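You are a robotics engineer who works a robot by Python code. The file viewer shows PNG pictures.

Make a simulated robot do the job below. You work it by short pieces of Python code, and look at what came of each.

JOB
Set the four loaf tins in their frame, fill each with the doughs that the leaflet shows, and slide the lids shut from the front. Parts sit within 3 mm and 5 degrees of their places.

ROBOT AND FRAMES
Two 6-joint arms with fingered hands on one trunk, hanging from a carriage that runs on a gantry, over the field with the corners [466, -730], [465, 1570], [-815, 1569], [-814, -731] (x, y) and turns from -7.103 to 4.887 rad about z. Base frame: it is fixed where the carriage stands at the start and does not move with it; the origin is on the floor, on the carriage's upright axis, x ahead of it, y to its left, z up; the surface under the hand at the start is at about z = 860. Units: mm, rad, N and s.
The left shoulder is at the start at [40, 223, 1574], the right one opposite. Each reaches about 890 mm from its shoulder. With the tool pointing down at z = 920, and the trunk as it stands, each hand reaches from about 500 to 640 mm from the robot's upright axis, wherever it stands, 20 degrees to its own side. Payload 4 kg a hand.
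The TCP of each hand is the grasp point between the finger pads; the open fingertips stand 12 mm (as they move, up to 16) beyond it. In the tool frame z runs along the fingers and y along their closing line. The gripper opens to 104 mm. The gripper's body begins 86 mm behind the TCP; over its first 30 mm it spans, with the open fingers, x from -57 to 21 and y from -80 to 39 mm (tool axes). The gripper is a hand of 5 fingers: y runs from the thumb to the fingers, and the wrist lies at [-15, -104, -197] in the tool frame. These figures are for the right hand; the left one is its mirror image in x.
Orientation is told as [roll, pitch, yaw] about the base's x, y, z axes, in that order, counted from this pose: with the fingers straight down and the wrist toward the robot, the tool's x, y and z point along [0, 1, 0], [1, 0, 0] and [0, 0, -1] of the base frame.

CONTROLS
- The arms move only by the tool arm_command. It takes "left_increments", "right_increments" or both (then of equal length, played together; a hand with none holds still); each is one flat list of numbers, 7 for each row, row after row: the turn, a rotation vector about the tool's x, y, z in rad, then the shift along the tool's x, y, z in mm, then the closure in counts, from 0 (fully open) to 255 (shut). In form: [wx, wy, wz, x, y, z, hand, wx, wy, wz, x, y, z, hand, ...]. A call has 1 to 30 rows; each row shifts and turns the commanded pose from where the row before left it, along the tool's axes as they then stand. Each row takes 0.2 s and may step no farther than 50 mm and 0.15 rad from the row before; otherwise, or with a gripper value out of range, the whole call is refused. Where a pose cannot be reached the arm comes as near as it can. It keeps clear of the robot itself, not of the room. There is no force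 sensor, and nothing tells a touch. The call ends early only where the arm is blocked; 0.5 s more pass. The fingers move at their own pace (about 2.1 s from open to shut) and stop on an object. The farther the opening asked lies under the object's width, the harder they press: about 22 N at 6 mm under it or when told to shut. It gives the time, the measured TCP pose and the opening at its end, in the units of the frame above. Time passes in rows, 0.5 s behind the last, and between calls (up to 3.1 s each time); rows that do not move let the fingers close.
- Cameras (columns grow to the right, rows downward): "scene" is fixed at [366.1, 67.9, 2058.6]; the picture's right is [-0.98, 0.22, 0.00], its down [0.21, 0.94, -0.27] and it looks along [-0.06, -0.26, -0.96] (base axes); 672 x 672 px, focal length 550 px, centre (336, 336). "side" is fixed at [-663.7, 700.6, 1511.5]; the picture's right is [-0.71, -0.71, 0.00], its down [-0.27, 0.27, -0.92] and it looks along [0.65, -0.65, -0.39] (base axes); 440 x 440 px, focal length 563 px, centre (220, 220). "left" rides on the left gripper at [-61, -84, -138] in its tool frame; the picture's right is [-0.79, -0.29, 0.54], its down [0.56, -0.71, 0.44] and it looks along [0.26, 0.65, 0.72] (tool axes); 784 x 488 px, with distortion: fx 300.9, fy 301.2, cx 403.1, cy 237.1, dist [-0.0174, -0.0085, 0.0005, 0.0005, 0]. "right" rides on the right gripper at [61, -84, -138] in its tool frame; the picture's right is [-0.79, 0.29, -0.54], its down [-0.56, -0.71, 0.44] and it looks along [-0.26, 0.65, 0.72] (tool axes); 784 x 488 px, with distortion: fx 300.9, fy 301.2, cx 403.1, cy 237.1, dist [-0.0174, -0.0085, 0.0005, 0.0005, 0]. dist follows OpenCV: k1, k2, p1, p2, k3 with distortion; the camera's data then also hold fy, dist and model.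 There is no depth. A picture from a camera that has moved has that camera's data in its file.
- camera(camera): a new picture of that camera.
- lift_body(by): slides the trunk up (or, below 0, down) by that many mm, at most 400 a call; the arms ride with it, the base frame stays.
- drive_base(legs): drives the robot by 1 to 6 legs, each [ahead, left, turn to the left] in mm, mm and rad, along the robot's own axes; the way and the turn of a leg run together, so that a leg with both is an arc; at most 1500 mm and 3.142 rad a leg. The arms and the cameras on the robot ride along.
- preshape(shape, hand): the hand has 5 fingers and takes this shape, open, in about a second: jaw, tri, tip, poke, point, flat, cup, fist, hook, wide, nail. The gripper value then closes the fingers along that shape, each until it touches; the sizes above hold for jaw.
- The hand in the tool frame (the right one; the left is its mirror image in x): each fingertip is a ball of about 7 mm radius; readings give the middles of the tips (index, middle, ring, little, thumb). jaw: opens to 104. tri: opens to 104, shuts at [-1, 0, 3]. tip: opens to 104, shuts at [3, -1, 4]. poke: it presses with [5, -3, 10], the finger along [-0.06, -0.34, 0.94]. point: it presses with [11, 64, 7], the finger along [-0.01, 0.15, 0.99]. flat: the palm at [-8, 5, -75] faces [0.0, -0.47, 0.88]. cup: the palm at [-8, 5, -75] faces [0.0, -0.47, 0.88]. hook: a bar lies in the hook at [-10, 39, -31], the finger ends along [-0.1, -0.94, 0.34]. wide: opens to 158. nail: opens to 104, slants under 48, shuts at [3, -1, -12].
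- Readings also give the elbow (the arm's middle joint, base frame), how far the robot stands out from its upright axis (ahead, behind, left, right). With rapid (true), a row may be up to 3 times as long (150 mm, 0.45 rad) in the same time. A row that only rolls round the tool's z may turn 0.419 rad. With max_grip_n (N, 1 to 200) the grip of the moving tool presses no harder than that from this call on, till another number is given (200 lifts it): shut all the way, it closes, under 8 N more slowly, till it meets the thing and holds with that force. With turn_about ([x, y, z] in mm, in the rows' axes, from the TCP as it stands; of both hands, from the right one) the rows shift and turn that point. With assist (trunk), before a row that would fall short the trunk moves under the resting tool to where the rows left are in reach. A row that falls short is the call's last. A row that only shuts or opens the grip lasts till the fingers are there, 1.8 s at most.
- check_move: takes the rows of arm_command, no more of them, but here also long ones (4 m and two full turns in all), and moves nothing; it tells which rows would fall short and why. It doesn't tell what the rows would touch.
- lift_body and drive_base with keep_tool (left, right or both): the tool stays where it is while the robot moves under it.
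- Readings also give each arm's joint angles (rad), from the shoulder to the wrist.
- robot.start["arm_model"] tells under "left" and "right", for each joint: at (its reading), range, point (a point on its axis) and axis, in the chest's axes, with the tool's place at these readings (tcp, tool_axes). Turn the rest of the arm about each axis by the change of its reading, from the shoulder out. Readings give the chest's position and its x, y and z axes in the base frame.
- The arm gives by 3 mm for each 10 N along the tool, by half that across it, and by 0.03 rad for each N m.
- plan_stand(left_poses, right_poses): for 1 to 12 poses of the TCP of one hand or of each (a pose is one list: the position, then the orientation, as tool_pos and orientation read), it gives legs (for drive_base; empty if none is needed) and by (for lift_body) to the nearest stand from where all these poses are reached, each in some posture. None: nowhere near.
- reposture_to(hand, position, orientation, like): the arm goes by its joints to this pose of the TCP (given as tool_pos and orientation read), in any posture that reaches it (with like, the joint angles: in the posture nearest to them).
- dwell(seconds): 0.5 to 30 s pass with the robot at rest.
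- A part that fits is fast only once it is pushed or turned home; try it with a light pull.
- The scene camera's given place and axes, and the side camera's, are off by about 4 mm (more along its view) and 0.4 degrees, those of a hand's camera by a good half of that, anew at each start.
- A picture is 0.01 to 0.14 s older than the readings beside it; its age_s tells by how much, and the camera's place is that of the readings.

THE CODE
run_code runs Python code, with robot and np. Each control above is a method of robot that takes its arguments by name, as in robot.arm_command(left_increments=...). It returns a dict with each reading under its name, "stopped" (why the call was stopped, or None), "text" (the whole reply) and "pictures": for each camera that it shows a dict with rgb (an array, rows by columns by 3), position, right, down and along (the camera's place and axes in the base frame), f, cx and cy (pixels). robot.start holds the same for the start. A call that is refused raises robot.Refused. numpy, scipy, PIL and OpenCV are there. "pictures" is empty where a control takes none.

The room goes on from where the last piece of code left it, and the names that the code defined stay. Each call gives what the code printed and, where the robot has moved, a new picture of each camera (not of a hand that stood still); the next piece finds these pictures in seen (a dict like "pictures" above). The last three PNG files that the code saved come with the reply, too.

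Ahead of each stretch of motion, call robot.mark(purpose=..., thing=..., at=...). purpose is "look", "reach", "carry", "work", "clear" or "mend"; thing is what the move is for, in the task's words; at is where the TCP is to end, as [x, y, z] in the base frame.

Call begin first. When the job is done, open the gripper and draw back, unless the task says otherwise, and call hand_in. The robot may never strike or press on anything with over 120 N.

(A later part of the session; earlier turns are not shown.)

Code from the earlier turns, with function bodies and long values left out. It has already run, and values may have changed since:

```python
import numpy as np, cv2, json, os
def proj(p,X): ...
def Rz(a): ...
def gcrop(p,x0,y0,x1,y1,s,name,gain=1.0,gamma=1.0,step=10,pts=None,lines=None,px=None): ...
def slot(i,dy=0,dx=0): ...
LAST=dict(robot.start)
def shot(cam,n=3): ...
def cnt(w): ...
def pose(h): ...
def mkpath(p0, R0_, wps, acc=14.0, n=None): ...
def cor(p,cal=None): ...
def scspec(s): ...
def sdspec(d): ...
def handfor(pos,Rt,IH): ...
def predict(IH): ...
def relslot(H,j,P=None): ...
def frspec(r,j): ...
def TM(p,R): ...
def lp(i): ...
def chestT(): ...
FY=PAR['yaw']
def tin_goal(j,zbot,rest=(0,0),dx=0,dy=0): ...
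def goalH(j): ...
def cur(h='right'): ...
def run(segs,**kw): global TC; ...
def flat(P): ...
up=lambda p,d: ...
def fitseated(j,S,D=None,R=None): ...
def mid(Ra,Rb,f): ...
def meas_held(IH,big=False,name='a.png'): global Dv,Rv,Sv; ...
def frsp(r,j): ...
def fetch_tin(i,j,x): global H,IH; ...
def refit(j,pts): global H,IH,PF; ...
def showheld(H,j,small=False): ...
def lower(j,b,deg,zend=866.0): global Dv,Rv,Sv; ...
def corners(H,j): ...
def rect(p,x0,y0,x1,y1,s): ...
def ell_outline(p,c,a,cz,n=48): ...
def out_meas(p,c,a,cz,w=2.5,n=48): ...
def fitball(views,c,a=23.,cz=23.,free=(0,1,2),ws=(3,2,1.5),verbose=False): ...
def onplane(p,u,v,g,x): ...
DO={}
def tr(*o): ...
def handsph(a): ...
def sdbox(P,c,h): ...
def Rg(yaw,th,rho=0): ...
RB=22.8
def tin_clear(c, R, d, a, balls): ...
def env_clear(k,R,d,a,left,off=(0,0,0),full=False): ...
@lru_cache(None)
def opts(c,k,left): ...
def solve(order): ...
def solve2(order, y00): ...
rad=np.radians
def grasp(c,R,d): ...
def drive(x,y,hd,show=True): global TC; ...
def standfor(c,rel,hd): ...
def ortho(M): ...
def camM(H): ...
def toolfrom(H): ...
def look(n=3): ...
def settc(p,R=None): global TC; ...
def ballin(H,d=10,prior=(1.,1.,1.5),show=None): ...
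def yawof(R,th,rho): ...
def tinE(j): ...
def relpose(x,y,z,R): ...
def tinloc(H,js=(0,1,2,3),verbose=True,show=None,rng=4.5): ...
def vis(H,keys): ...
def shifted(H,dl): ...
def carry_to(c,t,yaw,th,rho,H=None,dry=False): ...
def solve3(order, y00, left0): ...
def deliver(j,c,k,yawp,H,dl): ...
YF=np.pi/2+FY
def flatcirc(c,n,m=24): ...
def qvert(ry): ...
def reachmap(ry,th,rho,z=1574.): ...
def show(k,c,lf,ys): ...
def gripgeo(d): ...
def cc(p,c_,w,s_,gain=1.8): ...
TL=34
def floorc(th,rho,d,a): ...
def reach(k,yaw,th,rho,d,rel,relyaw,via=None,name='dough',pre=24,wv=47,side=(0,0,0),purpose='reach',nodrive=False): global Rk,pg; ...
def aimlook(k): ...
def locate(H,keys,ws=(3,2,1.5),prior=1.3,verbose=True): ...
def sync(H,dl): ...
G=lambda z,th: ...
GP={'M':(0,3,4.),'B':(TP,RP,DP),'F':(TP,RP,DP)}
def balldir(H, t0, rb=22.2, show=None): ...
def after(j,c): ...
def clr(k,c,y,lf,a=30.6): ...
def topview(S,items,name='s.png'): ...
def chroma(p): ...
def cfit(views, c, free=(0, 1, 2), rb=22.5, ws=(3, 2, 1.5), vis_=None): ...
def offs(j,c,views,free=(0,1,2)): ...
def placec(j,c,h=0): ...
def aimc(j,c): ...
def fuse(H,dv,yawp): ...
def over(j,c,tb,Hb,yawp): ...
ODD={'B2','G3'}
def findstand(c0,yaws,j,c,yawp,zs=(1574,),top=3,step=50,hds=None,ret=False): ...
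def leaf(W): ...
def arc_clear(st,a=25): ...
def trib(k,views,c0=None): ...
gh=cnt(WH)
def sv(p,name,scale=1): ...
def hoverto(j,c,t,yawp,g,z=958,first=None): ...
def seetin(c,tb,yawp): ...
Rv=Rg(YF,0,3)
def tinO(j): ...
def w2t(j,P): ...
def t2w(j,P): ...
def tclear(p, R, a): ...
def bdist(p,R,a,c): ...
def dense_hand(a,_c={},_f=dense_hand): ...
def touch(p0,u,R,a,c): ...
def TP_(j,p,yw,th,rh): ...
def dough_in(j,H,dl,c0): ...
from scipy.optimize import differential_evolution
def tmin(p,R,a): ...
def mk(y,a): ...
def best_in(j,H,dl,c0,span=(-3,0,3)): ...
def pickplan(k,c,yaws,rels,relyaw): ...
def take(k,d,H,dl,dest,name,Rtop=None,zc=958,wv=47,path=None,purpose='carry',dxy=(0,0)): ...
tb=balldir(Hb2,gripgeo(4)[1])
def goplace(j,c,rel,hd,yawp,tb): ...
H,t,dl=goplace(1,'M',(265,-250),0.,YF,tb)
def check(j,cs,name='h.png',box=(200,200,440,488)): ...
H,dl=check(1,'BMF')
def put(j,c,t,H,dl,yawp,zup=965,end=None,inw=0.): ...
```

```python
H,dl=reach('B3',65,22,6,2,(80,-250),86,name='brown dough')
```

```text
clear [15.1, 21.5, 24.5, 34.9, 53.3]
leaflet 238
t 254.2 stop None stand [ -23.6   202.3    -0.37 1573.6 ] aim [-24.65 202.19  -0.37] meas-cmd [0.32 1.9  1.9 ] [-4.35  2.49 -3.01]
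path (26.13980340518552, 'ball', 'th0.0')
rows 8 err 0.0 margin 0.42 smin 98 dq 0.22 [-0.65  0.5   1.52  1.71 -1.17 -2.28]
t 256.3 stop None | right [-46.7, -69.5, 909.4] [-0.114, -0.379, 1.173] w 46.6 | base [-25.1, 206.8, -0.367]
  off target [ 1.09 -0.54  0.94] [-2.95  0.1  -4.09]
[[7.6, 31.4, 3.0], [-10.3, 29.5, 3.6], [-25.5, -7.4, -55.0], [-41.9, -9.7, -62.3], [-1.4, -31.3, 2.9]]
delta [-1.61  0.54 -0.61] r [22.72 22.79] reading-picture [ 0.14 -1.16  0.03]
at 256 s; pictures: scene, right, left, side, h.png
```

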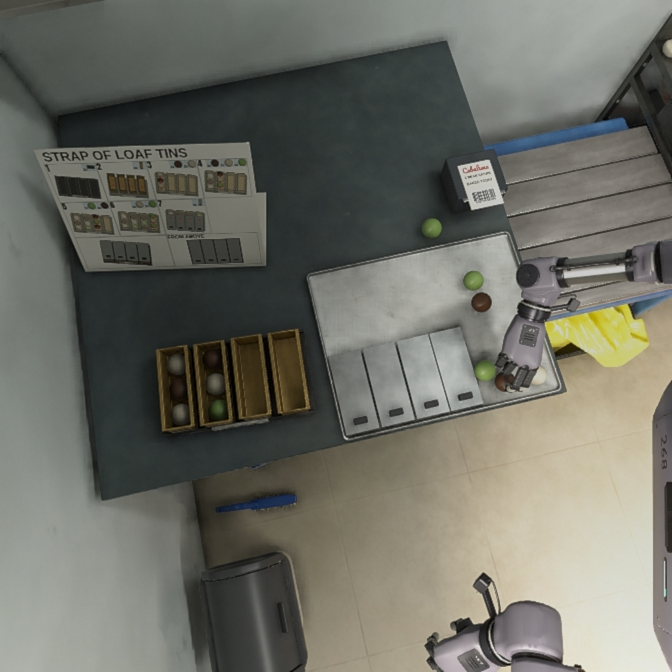

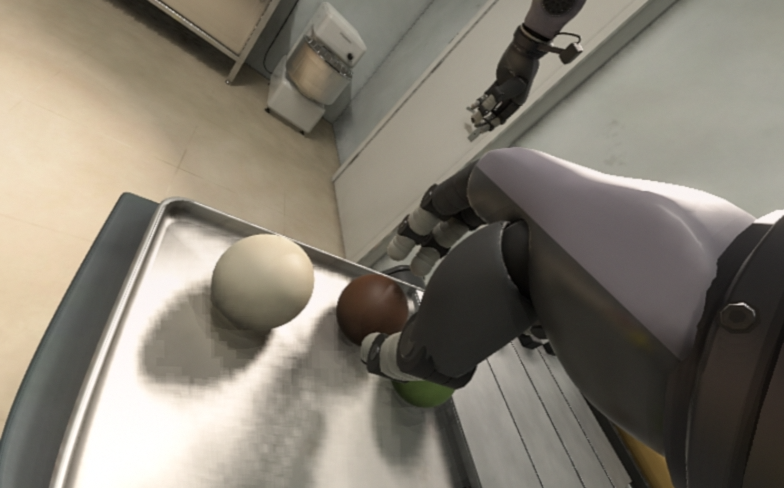

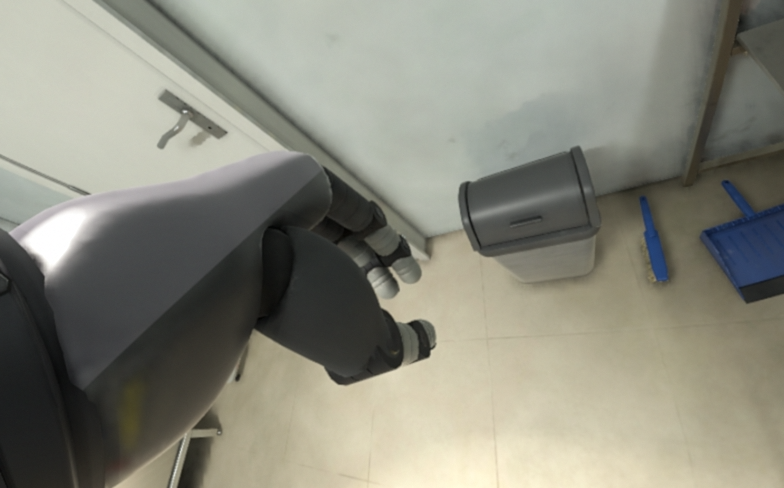

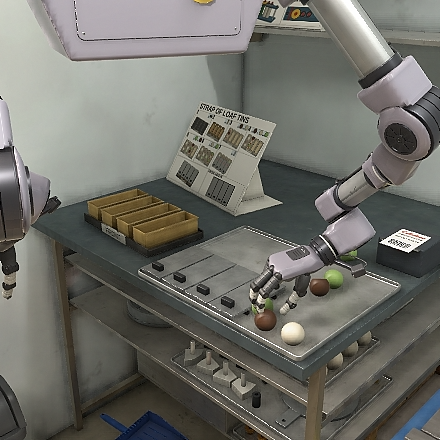

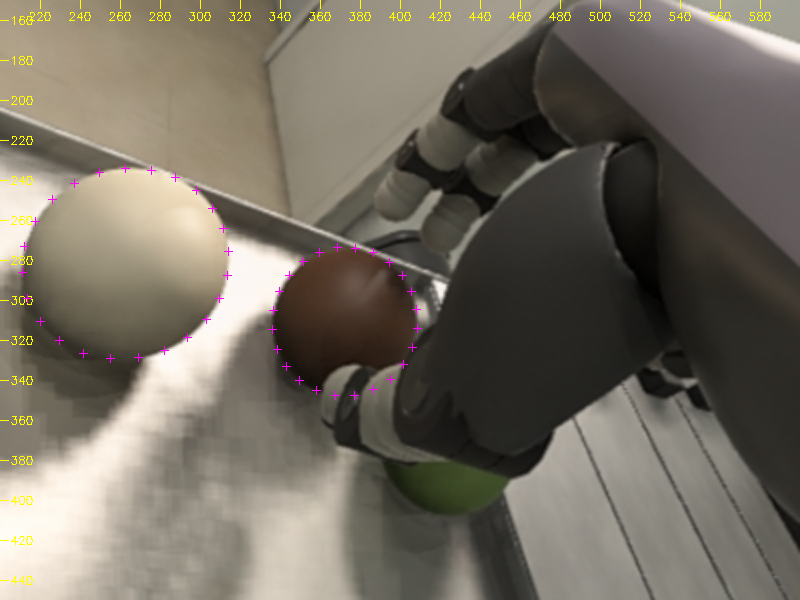

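```python
Hb,tb=take('B3',2,H,dl,grasp(aimc(2,'F'),Rg(YF,TL,6),2),'brown dough')
```

```text
rows 5 err 0.0 margin 0.52 smin 94 dq 0.05 [-0.58  0.44  1.42  1.66 -1.2  -2.32]
t 258.7 stop None | right [-41.8, -62.5, 887.8] [-0.108, -0.379, 1.177] w 37.1 | base [-25.1, 206.8, -0.367]
  off target [ 0.08 -0.7   1.47] [-0.81  5.24  2.14]
[[8.0, 26.6, 4.4], [-10.4, 25.9, 3.5], [-26.4, -7.2, -59.4], [-41.7, -10.4, -65.9], [0.2, -25.0, 2.8]] 37.1
ball in tool [-0.63  1.03  5.39] r 21.39 n 47 med 0.58
   -> [-0.8   1.27  5.78]
rows 5 err 0.0 margin 0.36 smin 96 dq 0.12 [-0.79  0.61  1.79  1.75 -1.06 -2.13]
t 260.2 stop None | right [-42.2, -62.4, 963.2] [-0.108, -0.376, 1.174] w 33.5 | base [-25.1, 206.8, -0.367]
  off target [-0.32 -0.6   0.48] [-3.57  6.4  -0.87]
[[7.9, 24.1, 3.5], [-10.0, 24.6, 3.2], [-27.2, -3.0, -64.9], [-43.5, -6.9, -70.0], [0.5, -22.5, 2.9]] 33.5
ball in tool [0.01 0.53 5.96] r 20.28 n 52 med 0.73
   -> [-0.51  1.25  7.18]
at 260 s; pictures: scene, right, side, h.png
```

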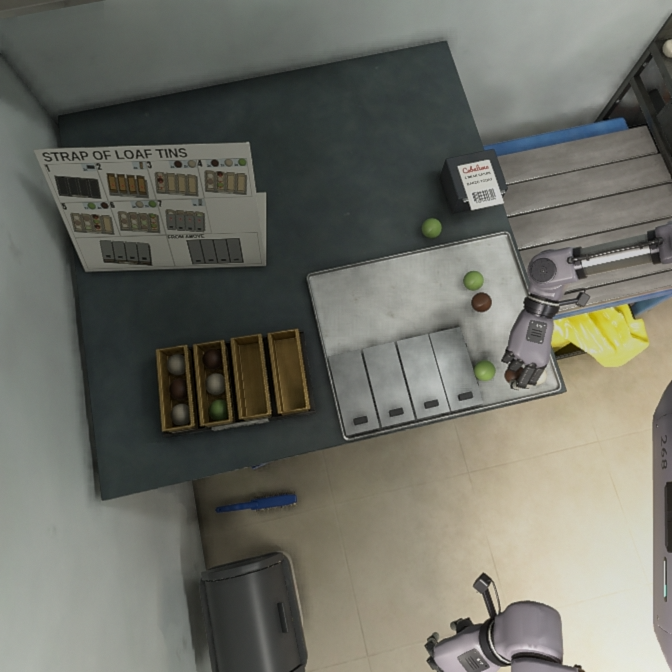

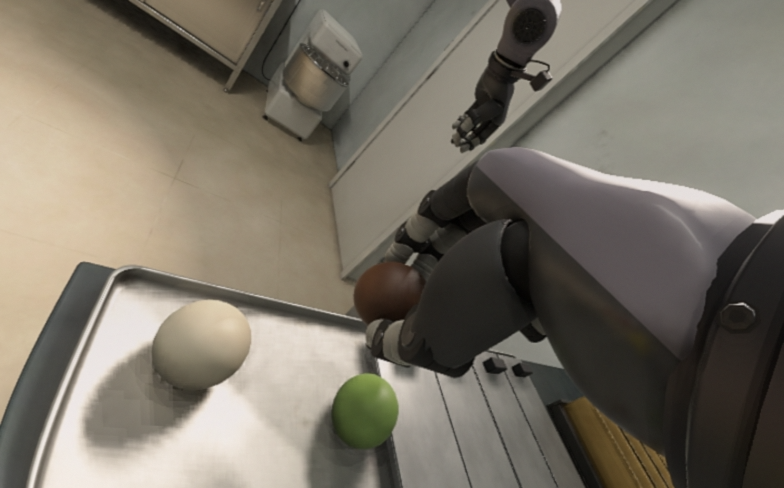

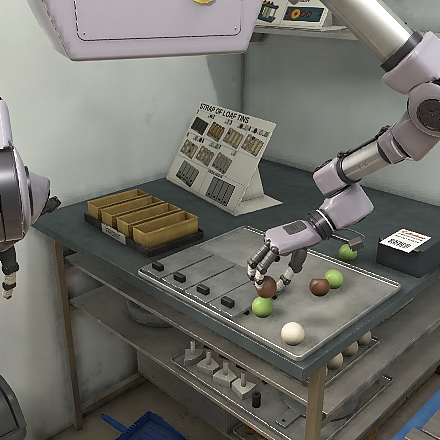

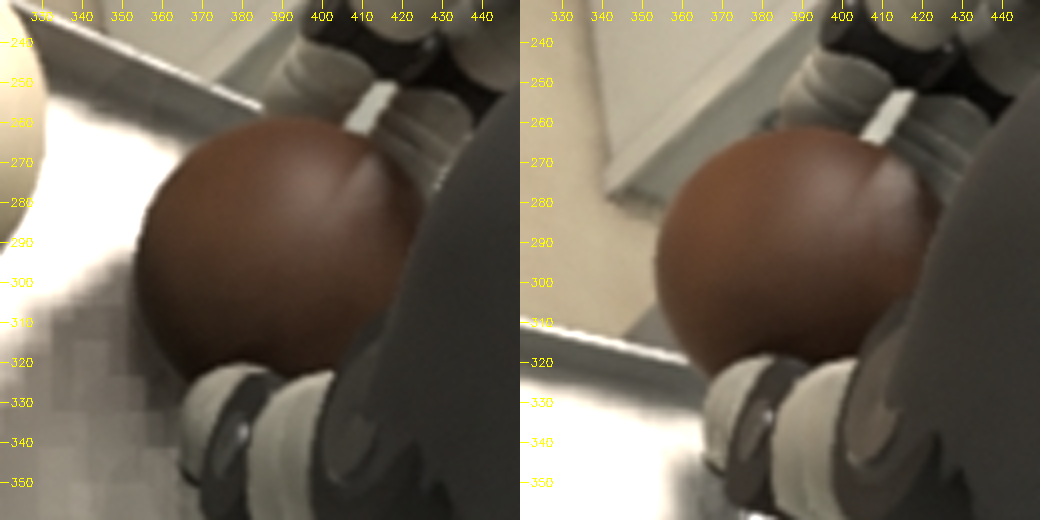

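```python
HG3=Hb; S=shot('scene',4); D=shot('side',4); dlw=locate(Hb,['W4'])
print('G3',trib('G3',[shifted(Hb,dlw),D,S]),'W4',trib('W4',[shifted(Hb,dlw),D]))
H,t,dl=goplace(2,'F',(255,-170),0.,YF,tb); print(t)
```

```text
delta [-0.51  1.34  0.33] r [22.77] reading-picture [-0.24  0.37  0.26]
G3 (array([ -3.33, -92.92, 881.33]), [0.5, 0.2, 0.6]) W4 (array([-109.33,  -59.81,  881.46]), [0.2, 0.2])
[242.68  31.86   0.  ] leaflet 118
t 262.9 stop None stand [ 241.1   33.5    0.  1574.5] aim [242.68  31.86   0.  ] meas-cmd [ 2.37 -3.18 -0.12] [-2.67  4.58  1.46]
[[8.2, 24.9, 5.0], [-9.8, 23.6, 4.6], [-25.4, -7.6, -57.8], [-42.6, -9.5, -63.3], [-0.3, -24.7, 2.2]] 34.8
ball in tool [0.71 0.04 6.55] r 20.24 n 56 med 0.54
   -> [0.48 0.36 7.1 ]
rows 7 err 0.0 margin 0.38 smin 100 dq 0.11 [-0.35  0.28  1.71  1.33 -1.32 -1.79]
t 264.8 stop None | right [496.9, -144.3, 962.2] [-0.109, -0.379, 1.541] w 35.1 | base [241.5, 33.0, 0.002]
  off target [ 0.75 -2.92 -0.58] [-2.66  3.68 -0.56]
[[7.8, 24.1, 3.2], [-9.8, 23.6, 4.6], [-26.1, -7.6, -56.2], [-42.7, -9.2, -62.7], [0.1, -24.2, 2.4]]
ball in tool [ 1.07 -0.16  6.82] r 20.12 n 58 med 0.83
   -> [0.73 0.31 7.64]
tin delta [-1.6  1.7  2. ] n 208 score 0.7
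reading-picture [-1.18  0.21  1.8 ] used [-1.15  0.98  1.5 ]
[-0.34  0.98  6.34]
at 265 s; pictures: scene, right, left, side, t.png
```

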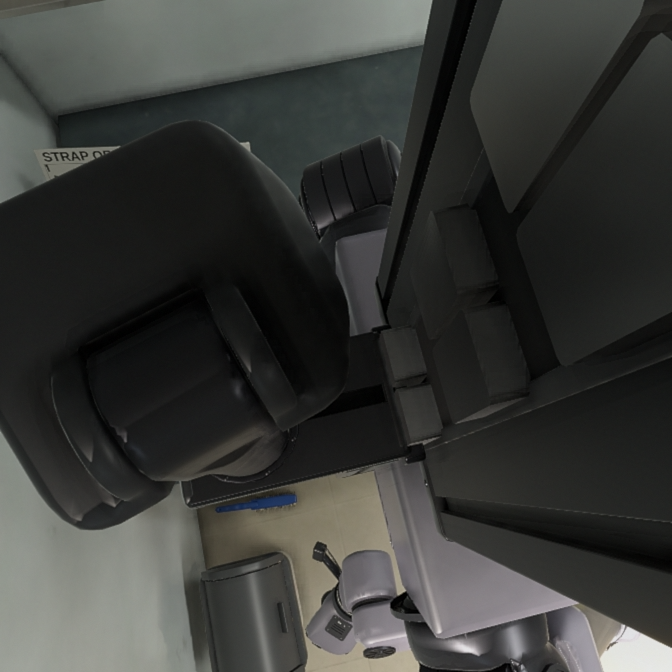

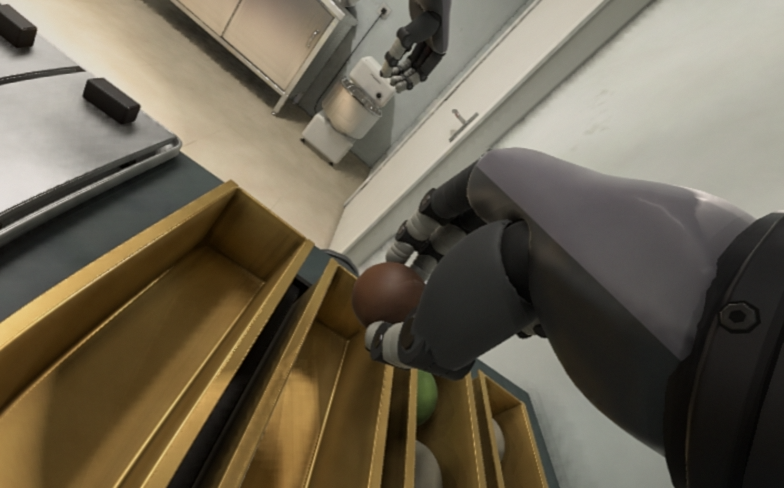

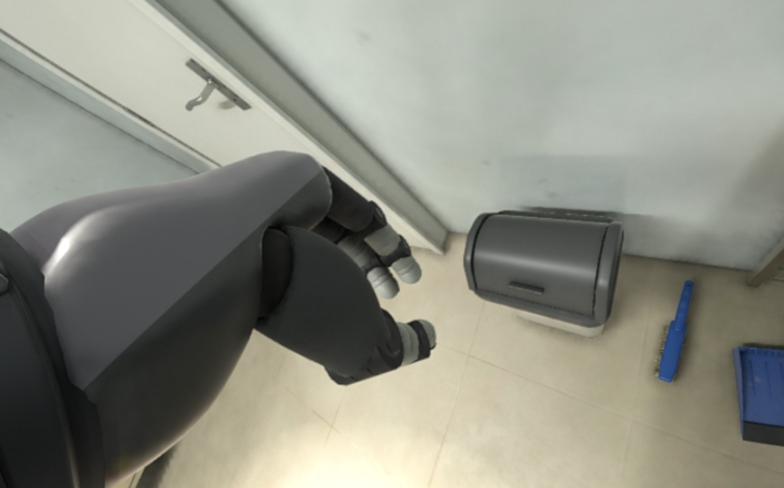

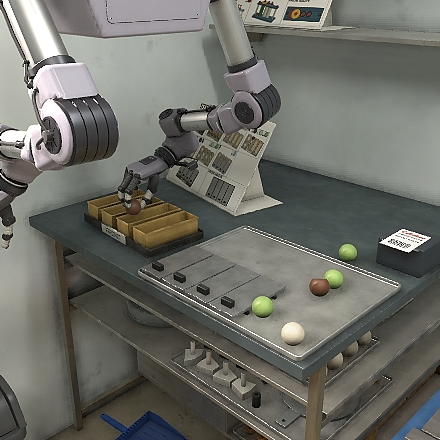

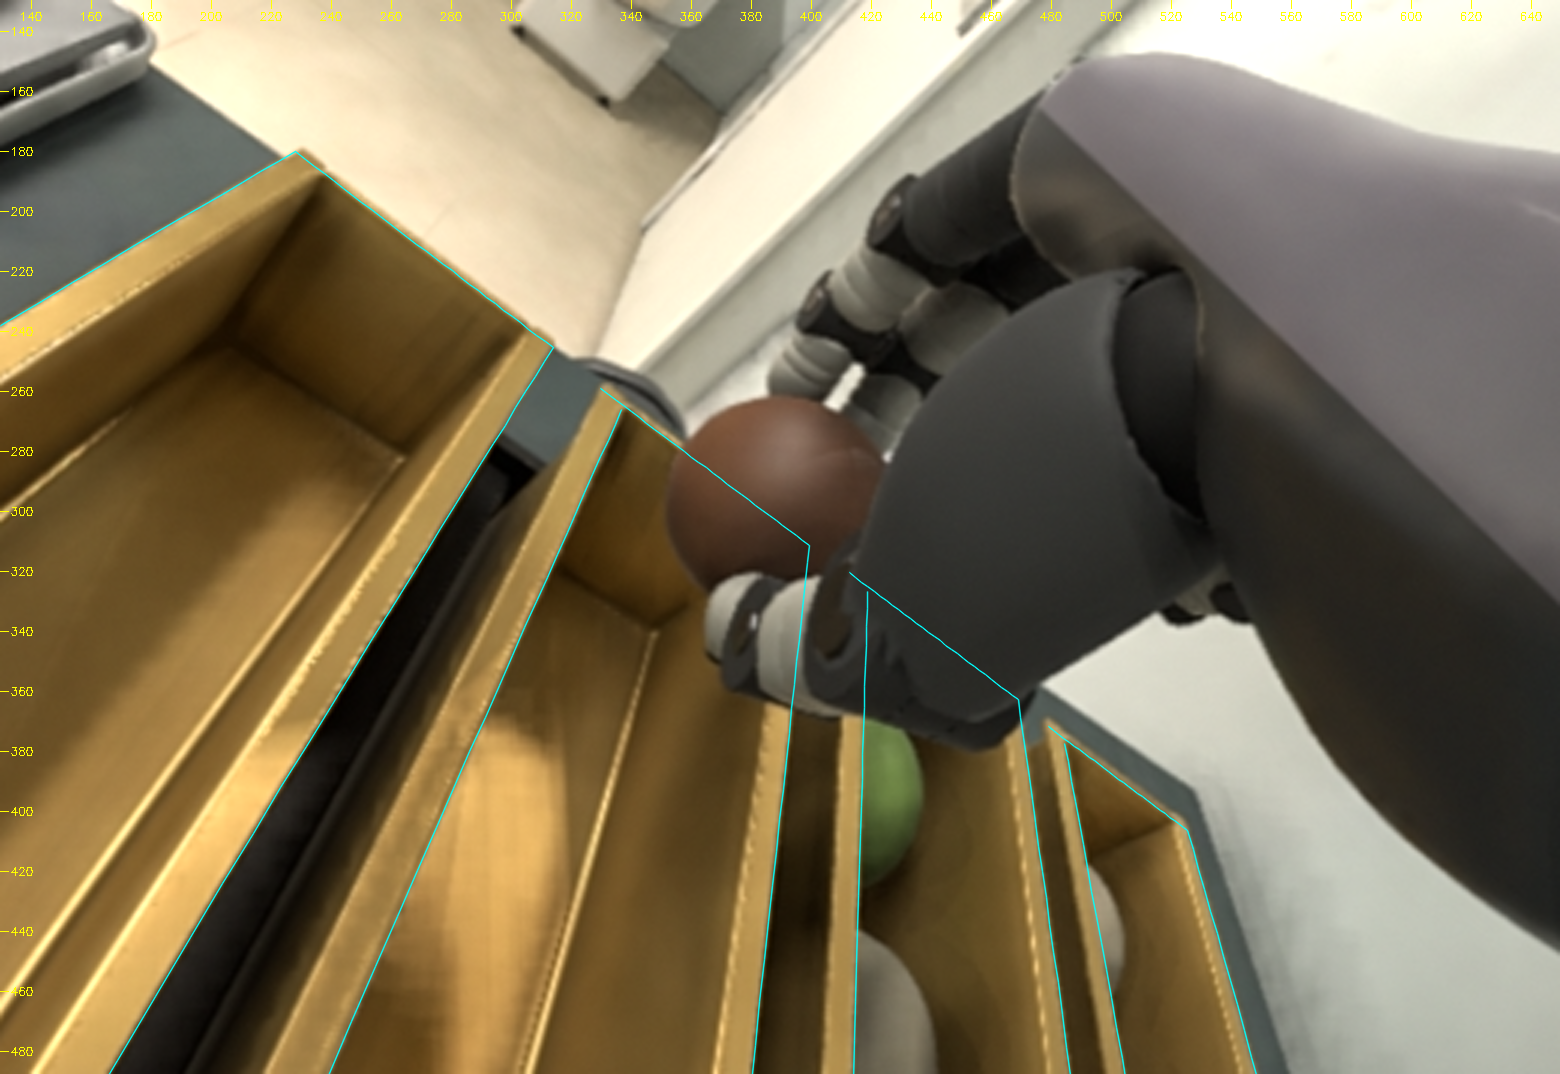

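```python
DO['G3']=np.array([-3.3,-92.9,881.5]); ODD.discard('G3')
def put(j,c,t,H,dl,yawp,zup=965,end=None,inw=0.):
    sync(H,dl); th,rho,d=GP[c]; R=Rg(yawp,0 if c=='M' else TL,rho)
    b=aimc(j,c)-[0,0,np.clip((t[2]-3.5-d)*.7,-3,2)]+Rz(FY)@[0,inw*{'B':1,'F':-1,'M':0}[c],0]; pp=b-R@t; g=cnt(42 if c=='M' else 42.5)
    run([([(up(pp,944-b[2]),R,22,8),(up(pp,12),R,20,0),(pp,R,9,0)],gh)]); put.H=look(2); put.pp=pp
    dv=tinloc(put.H,rng=4); e=put.H['tool'][0]+fuse(put.H,dv,yawp)-pp; put.e=e; print('at release: off',Rz(-FY)@e,'reading',Rz(-FY)@(pose('right')[0]-pp))
    pre=[]
    if 1.3<np.linalg.norm(e[:2])<4: settc(pp+e*[.8,.8,0]); pre=[([(pp,R,4,0)],gh),(1,gh)]
    q=pp-(30 if c=='M' else 24)*R[:,2]; top=np.r_[q[:2],zup+11]; w=[(q,R,14,10),(top,R,35,0)]
    if end is not None: w=[(q,R,14,10),(np.r_[q[:2],950],R,30,15),(*end,35,0)]; top=end[0]
    if pre: run(pre)
    robot.mark(purpose='clear',thing='dough',at=np.array(top).tolist())
    run([(1,g),(2,g),(w,g)],max_grip_n=200)
put(2,'F',t,H,dl,YF,end=(np.r_[slot(2,30,0),975],Rv))
H,dl=check(2,'F',box=(260,200,440,380))
```

```text
rows 7 err 0.0 margin 0.58 smin 77 dq 0.12 [-0.11  0.27  1.12  1.59 -1.43 -2.21]
t 266.7 stop None | right [496.8, -142.3, 901.4] [-0.126, -0.589, 1.571] w 34.2 | base [241.5, 33.0, 0.002]
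  off target [0.25 0.13 1.34] [-0.72  0.09 -0.13]
tin delta [-0.2  1.9  0.1] n 210 score 0.61
at release: off [-0.13  2.24  0.69] reading [0.24 0.14 1.34]
rows 2 err 0.0 margin 0.58 smin 77 dq 0.01 [-0.11  0.27  1.12  1.59 -1.43 -2.21]
t 267.6 stop None | right [497.7, -144.2, 899.7] [-0.127, -0.587, 1.571] w 34.2 | base [241.5, 33.0, 0.002]
  off target [ 1.15 -1.77 -0.36] [-2.72 -0.74 -0.68]
rows 13 err 0.0 margin 0.49 smin 77 dq 0.17 [-0.38  0.09  1.94  0.73 -1.45 -1.53]
t 271.4 stop None | right [495.8, -160.8, 973.6] [-0.048, 0.003, 1.5] w 41.0 | base [241.5, 33.0, 0.002]
  off target [ 0.9  -2.21 -1.4 ] [-2.69  4.56 -0.8 ]
tin delta [-0.2 -0.9  1.2] n 248 score 0.72
2 F [ 3.6 -0.3] votes 4
at 271 s; pictures: scene, right, side, h.png
```

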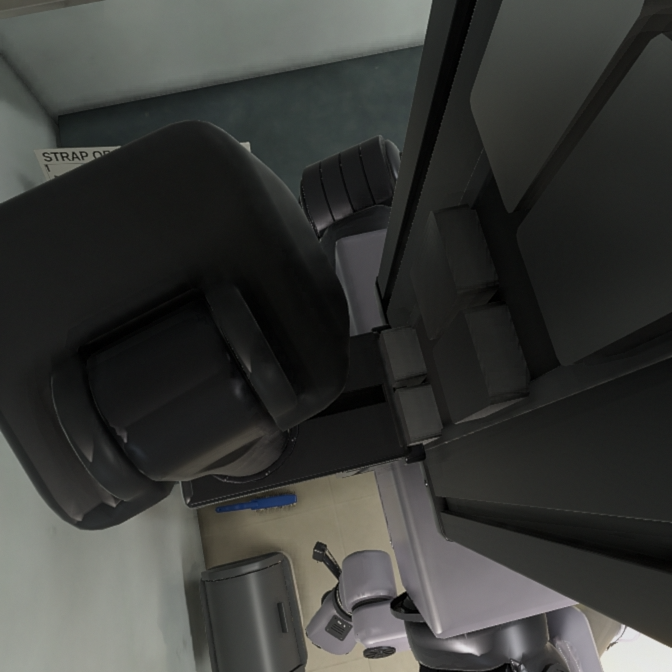

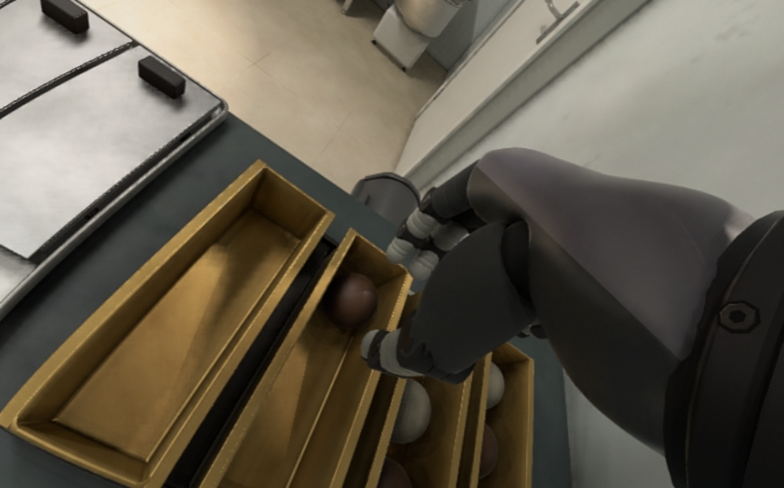

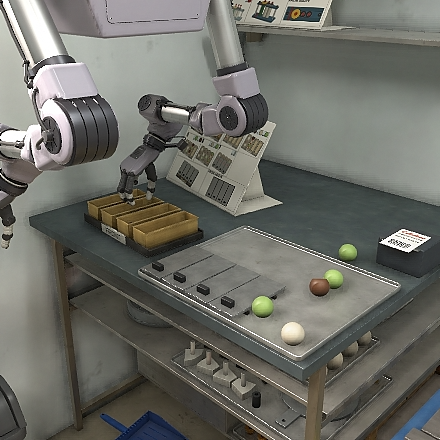

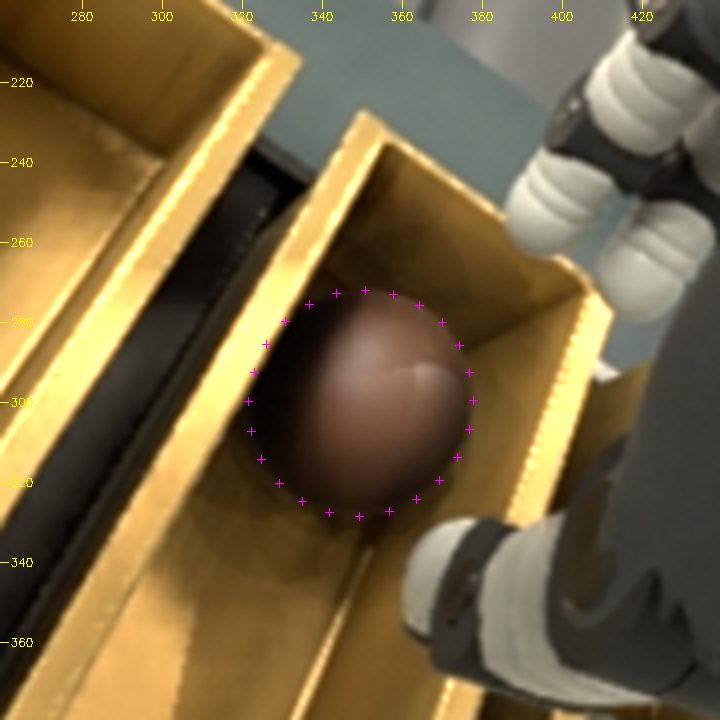

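```python
H=look(6); dl=tinloc(H,rng=4,show='t.png'); c0=t2w(2,[3,56,889.6])
for fr in ((0,1),(0,1,2),(0,1,2,3)):
    x=fitball([H],c0-dl,22.6,22.5,free=fr,ws=(1.5,1.2,1),verbose=True); print(w2t(2,x[:3]+dl))
gcrop(cor(H),300,215,420,345,8,'h.png',pts=np.vstack([ell_outline(H,t2w(2,[0,56,889.6])-dl,22.7,22.6,24)[0]]),step=20,gain=3)
```

```text
tin delta [-0.2 -0.9  1.2] n 248 score 0.72
[ 501.66 -133.98  888.4    22.6    22.5 ] n 39 med 0.49
[[  3.54  55.71 889.6 ]]
[ 501.65 -133.99  888.42   22.6    22.5 ] n 40 med 0.49
[[  3.53  55.7  889.62]]
[ 497.97 -139.14  899.01   21.29   22.5 ] n 39 med 0.34
[[  0.22  50.31 900.21]]
at 271 s; pictures: t.png, h.png
```

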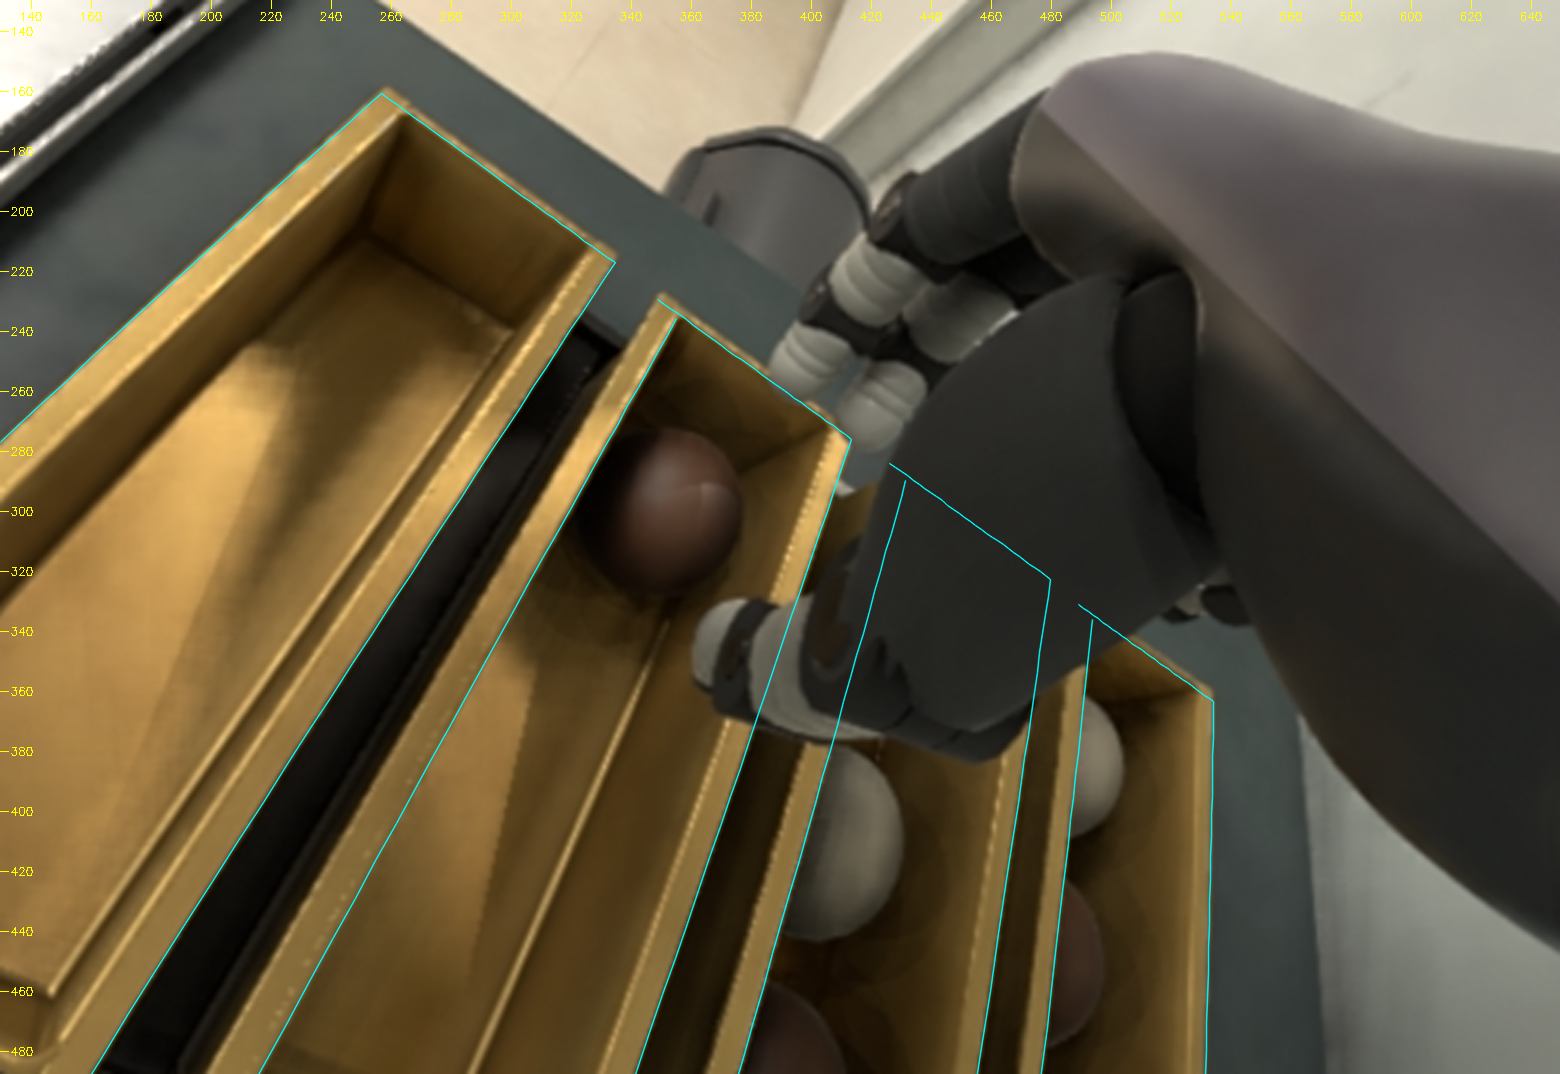

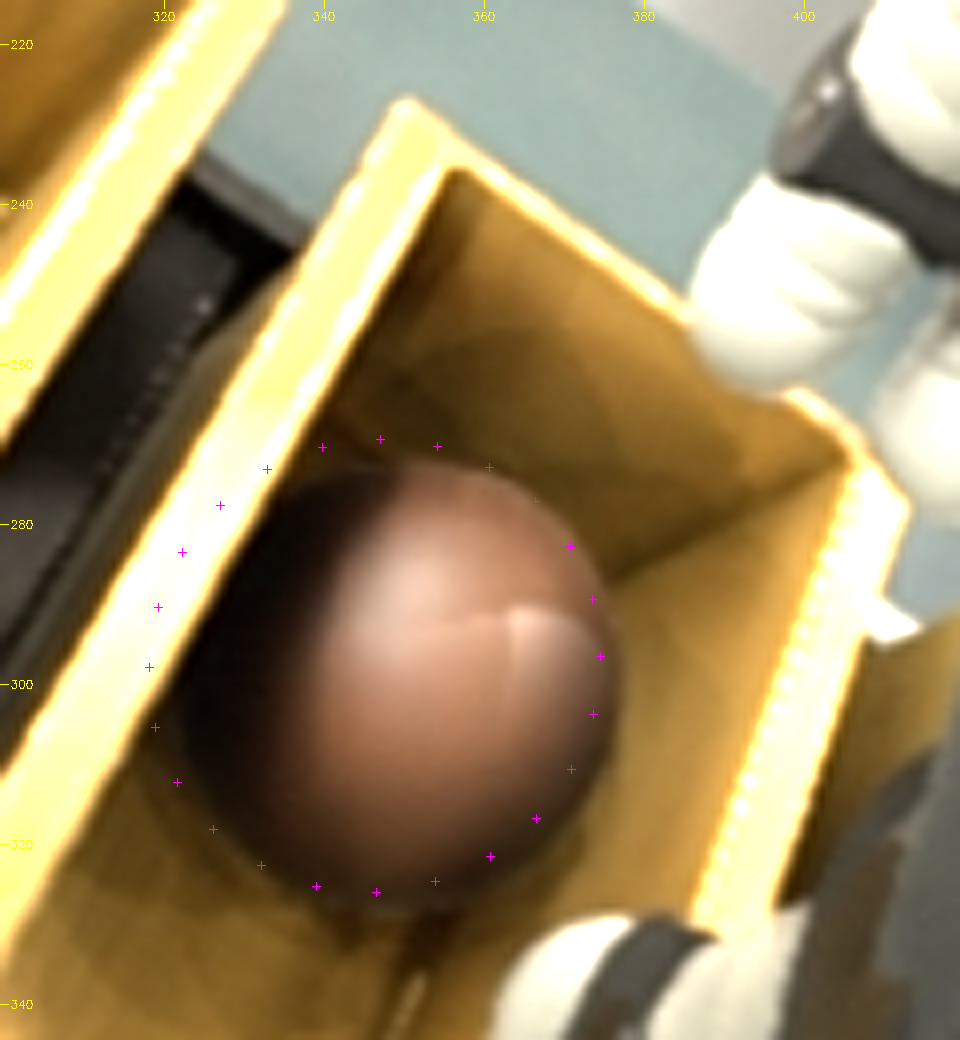

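```python
for j in (0,1,2,3): print(j,Rz(-FY)@tinloc(H,js=(j,),rng=3.5,verbose=False))
print(H['tool'][0]-pose('right')[0], 'top at',proj(cor(H),t2w(2,[3.5,55.7,889.6+22.6])-dl))
cX=np.array([3.5,55.7,889.6])
def mk2(y,a,c,dig,sx,sy):
    yw,th_,rh,az,el=y; R=Rg(rad(yw),th_,rh); n=np.array([sx*np.cos(rad(el))*np.cos(rad(az)),sy*np.cos(rad(el))*np.sin(rad(az)),-np.sin(rad(el))])
    S,_=handsph(a); tip={'th':[-.3,-a,3.2],'mid':[-9.6,a,3.8],'idx':[8,a,3.6]}[dig]
    return c-30.1*n-R@tip,R,n
def dragsearch(c,sx,sy,yw0,digs,a_=22,els=(50,58),others=()):
    out={}
    for dig in digs:
      for el in els:
        def cost(y):
            p,R,n=mk2([*y,el],a_,c,dig,sx,sy); S,nm=dense_hand(a_); P=p+S[:,:3]@R.T; oth=np.array([not q.startswith(dig) for q in nm])
            b=bdist(p,R,a_,c); bo=(np.linalg.norm(P-c,axis=1)-S[:,3]-RB)[oth].min(); cl=min(tmin(p,R,a_),tmin(p+[5*sx,0,0],R,a_))
            return -n[0]*sx+.3*max(0,1.6-cl)+.5*max(0,-.2-b[0])+.3*max(0,3-bo)+sum(.3*max(0,1.5-bdist(p,R,a_,q)[0]) for q in others)+3e-4*(abs(y[0]-yw0)+abs(y[1])+abs(y[2]))
        o=differential_evolution(cost,[(yw0-45,yw0+45),(-30,35),(-25,25),(0,90)],seed=1,maxiter=35,popsize=12,polish=False)
        p,R,n=mk2([*o.x,el],a_,c,dig,sx,sy); out[dig,el]=(o.x,p,R,n); print(dig,el,round(o.fun,2),o.x.round(1),p.round(1),n.round(2),tclear(p,R,a_),tclear(p+[5*sx,0,0],R,a_)['side'],bdist(p,R,a_,c))
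    return out
SOL=dragsearch(cX,-1,1,90,['th','mid'],a_=28)
```

```text
0 [ 0.67 -0.96  0.7 ]
1 [-0.27 -0.42  1.3 ]
2 [-0.22 -1.12  1.2 ]
3 [-0.18 -3.22  1.1 ]
[-0.42  1.63  0.72] top at [[363.39 292.07]]
th 50 -0.46 [87.3  0.5  8.8 43.7] [ 18.   70.3 916. ] [-0.46  0.44 -0.77] {'side': (1.6, 'th0.0'), 'end': (4.4, 'mid0.0'), 'floor': (31.9, 'idx0.0')} (4.5, 'mid0.0') (-0.08, 'th0.0', array([-0.46,  0.45, -0.77]))
th 58 -0.46 [83.2 -0.2  7.5 28.9] [ 20.1  75.9 918.2] [-0.46  0.26 -0.85] {'side': (1.6, 'th0.0'), 'end': (9.9, 'mid0.0'), 'floor': (33.9, 'idx0.0')} (6.6, 'th0.0') (-0.08, 'th0.0', array([-0.46,  0.26, -0.85]))
mid 50 -0.44 [107.2 -24.1 -12.7  44.2] [ 18.6  17.5 929.3] [-0.46  0.45 -0.77] {'side': (1.6, 'mid0.0'), 'end': (6.1, 'mid2.0'), 'floor': (33.2, 'mid0.0')} (2.3, 'th0.0') (0.29, 'mid0.1', array([-0.46,  0.41, -0.79]))
mid 58 -0.44 [107.6 -27.4 -13.9  29.5] [ 19.2  24.2 933.2] [-0.46  0.26 -0.85] {'side': (1.6, 'mid0.0'), 'end': (2.2, 'mid1.8'), 'floor': (35.6, 'mid0.0')} (5.8, 'ring2.0') (0.3, 'mid0.0', array([-0.46,  0.26, -0.85]))
at 271 s; pictures: none, as the robot has not moved
```

```python
for th_ in (20,28):
  for rh in (6,10,14):
    y=[88,th_,rh,42]; p,R,n=mk2([*y,51],28,cX,'th',-1,1); S,nm=dense_hand(28); P=p+S[:,:3]@R.T
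    print(y,p.round(1),n.round(2),tclear(p,R,28),tclear(p+[-5,0,0],R,28)['side'],bdist(p,R,28,cX)[:2],'finger low',round((P[:,2]-S[:,3])[[q[:3] in('idx','mid') for q in nm]].min()))
```

```text
[88, 20, 6, 42] [ 16.8  68.3 925.5] [-0.47  0.42 -0.78] {'side': (0.6, 'th1.0'), 'end': (2.9, 'idx0.0'), 'floor': (33.3, 'th0.0')} (3.8, 'mid0.0') (-0.07, 'th0.0') finger low 924
[88, 20, 10, 42] [ 16.   68.3 925.3] [-0.47  0.42 -0.78] {'side': (1.5, 'th0.0'), 'end': (2.8, 'idx0.0'), 'floor': (33.3, 'th0.0')} (4.6, 'mid0.0') (-0.08, 'th0.0') finger low 923
[88, 20, 14, 42] [ 15.1  68.3 925.1] [-0.47  0.42 -0.78] {'side': (1.5, 'th0.0'), 'end': (2.7, 'idx0.0'), 'floor': (33.2, 'th0.0')} (5.5, 'mid0.0') (-0.1, 'th0.0') finger low 922
[88, 28, 6, 42] [ 16.4  66.3 928.8] [-0.47  0.42 -0.78] {'side': (0.5, 'th1.0'), 'end': (4.4, 'idx0.0'), 'floor': (33.3, 'th0.0')} (5.5, 'th1.0') (-0.07, 'th0.0') finger low 931
[88, 28, 10, 42] [ 15.3  66.3 928.7] [-0.47  0.42 -0.78] {'side': (1.3, 'th1.0'), 'end': (3.8, 'idx0.0'), 'floor': (33.3, 'th0.0')} (6.3, 'th1.0') (-0.08, 'th0.0') finger low 930
[88, 28, 14, 42] [ 14.2  66.4 928.4] [-0.47  0.42 -0.78] {'side': (1.5, 'th0.0'), 'end': (3.0, 'idx0.0'), 'floor': (33.2, 'th0.0')} (6.5, 'th0.0') (-0.1, 'th0.0') finger low 929
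at 271 s; pictures: none, as the robot has not moved
```

```python
y=[88,31,12,42]; p,R,n=mk2([*y,51],28,cX,'th',-1,1); p=p+[-.5,0,-.5]; print(p,tclear(p,R,28)); g=cnt(42.5)
sync(H,.5*(dl+fuse(H,dl,YF)))
W=[(*TP_(2,p+[-3,-5,22],*y[:3]),25,10),(*TP_(2,p+[-1.5,-3,6],*y[:3]),12,3),(*TP_(2,p,*y[:3]),5,0)]
for q,Q in mkpath(*cur(),W): 
    qt=w2t(2,q)[0]; Qt=Rz(-FY)@Q; print(round(tmin(qt,Qt,28),1),bdist(qt,Qt,28,cX)[0],end=' | ')
robot.mark(purpose='mend',thing='brown dough in the third tin',at=t2w(2,p+[-5,0,0]).tolist())
run([(W,g)]); print(LAST['right_fingertips'])
H=look(3); dl=tinloc(H,rng=4); print('tool in tin',w2t(2,H['tool'][0]+dl),'reading',w2t(2,pose('right')[0]),'aim',p); Hs=H
print('F now',best_in(2,H,dl,cX,(-1.5,0,1.5)))
gcrop(cor(H),280,220,480,420,5,'h.png',pts=ell_outline(H,t2w(2,cX)-dl,22.7,22.6,24)[0],step=20,gain=2.5)
```

```text
[ 14.    65.5  929.22] {'side': (2.0, 'th0.0'), 'end': (4.3, 'idx0.0'), 'floor': (32.7, 'th0.0')}
38.5 52.11 | 36.6 50.98 | 31.4 50.0 | 26.4 46.01 | 21.4 39.54 | 16.6 33.17 | 11.9 26.99 | 7.7 21.17 | 4.0 9.6 | 2.9 2.34 | 2.0 -0.71 | rows 11 err 0.0 margin 0.52 smin 99 dq 0.11 [-0.24  0.26  1.42  1.54 -1.3  -2.11]
t 273.9 stop None | right [513.1, -127.7, 930.2] [-0.243, -0.524, 1.594] w 41.2 | base [241.5, 33.0, 0.002]
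  off target [ 0.52 -1.85  0.98] [-3.97 -0.02  3.86]
[[7.7, 28.0, 3.8], [-10.0, 28.2, 4.4], [-26.0, -6.4, -55.5], [-42.6, -9.6, -61.9], [-0.3, -28.9, 2.3]]
tin delta [-0.9  0.3 -0. ] n 194 score 0.78
tool in tin [[ 13.79  66.28 929.4 ]] reading [[ 14.65  63.69 930.2 ]] aim [ 14.    65.5  929.22]
F now (array([  3.23,  55.41, 889.6 ]), 9)
at 274 s; pictures: scene, right, side, h.png
```

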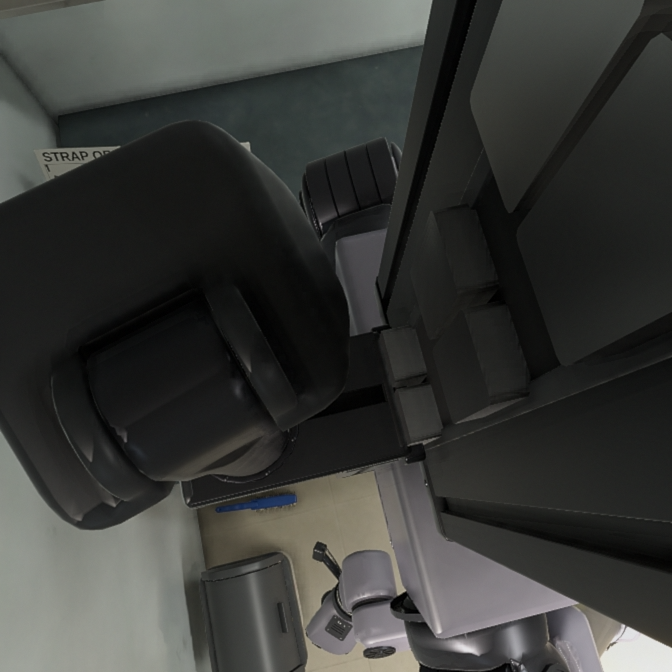

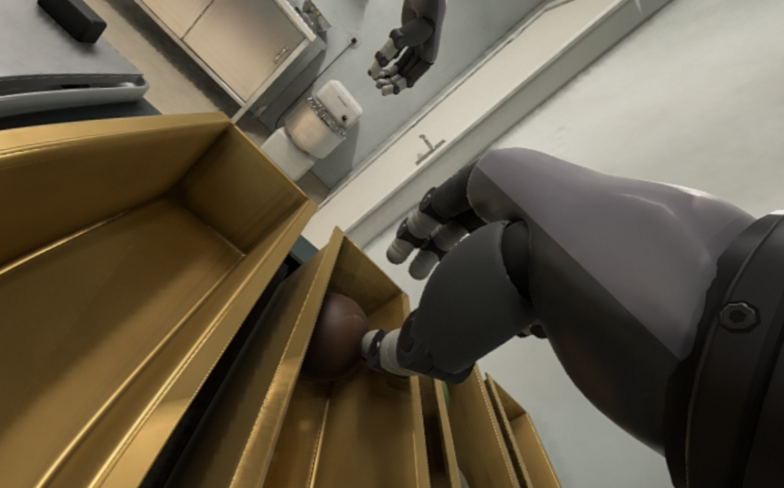

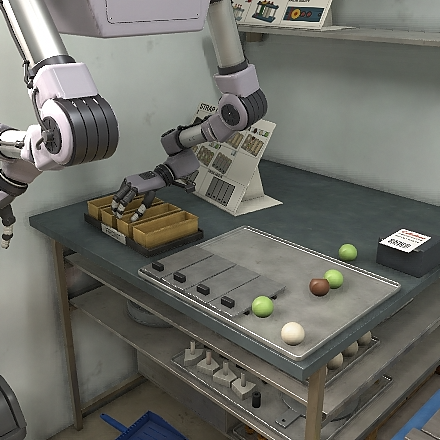

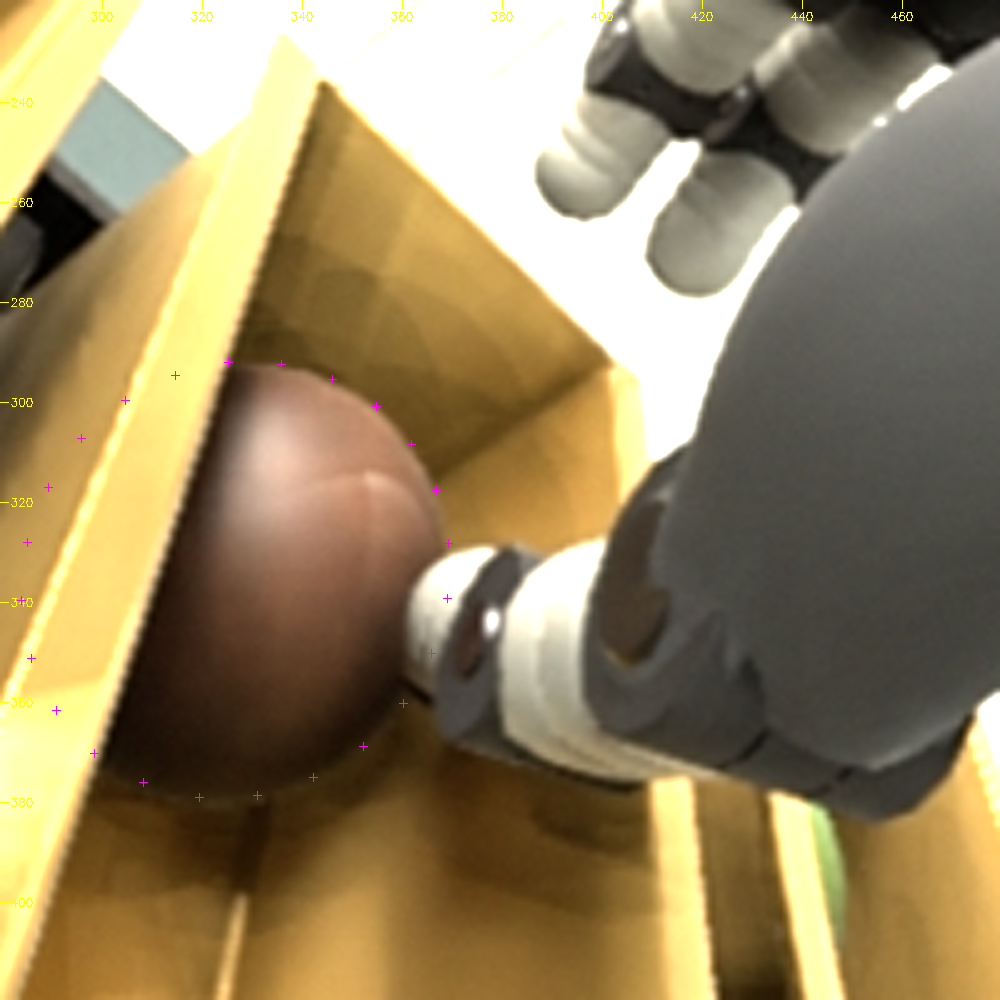

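```python
p,R=cur()
run([([(p+Rz(FY)@[-4.5,-.5,-.3],R,2.5,0)],g)]); print(LAST['right_fingertips'])
H=look(3); dl=tinloc(H,rng=4); print('tool in tin',w2t(2,H['tool'][0]+dl))
o=best_in(2,H,dl,cX-[2,0,0],(-1.5,0,1.5)); print('F now',o)
gcrop(cor(H),280,220,480,420,5,'h.png',pts=ell_outline(H,t2w(2,o[0])-dl,22.7,22.6,24)[0],step=20,gain=2.5)
```

```text
rows 2 err 0.0 margin 0.66 smin 99 dq 0.01 [-0.25  0.26  1.42  1.54 -1.3  -2.12]
t 274.6 stop None | right [507.5, -128.3, 930.0] [-0.245, -0.521, 1.593] w 41.2 | base [241.5, 33.0, 0.002]
  off target [-0.55 -2.27  1.08] [-6.94 -1.81  1.86]
[[7.7, 28.0, 3.8], [-10.0, 28.2, 4.4], [-26.0, -6.4, -55.5], [-42.6, -9.6, -61.9], [-0.3, -28.9, 2.3]]
tin delta [-1.7  1.4  0.2] n 195 score 0.76
tool in tin [[  9.08  65.3  929.59]]
F now (array([  0.54,  56.05, 889.6 ]), 9)
at 275 s; pictures: scene, right, side, h.png
```

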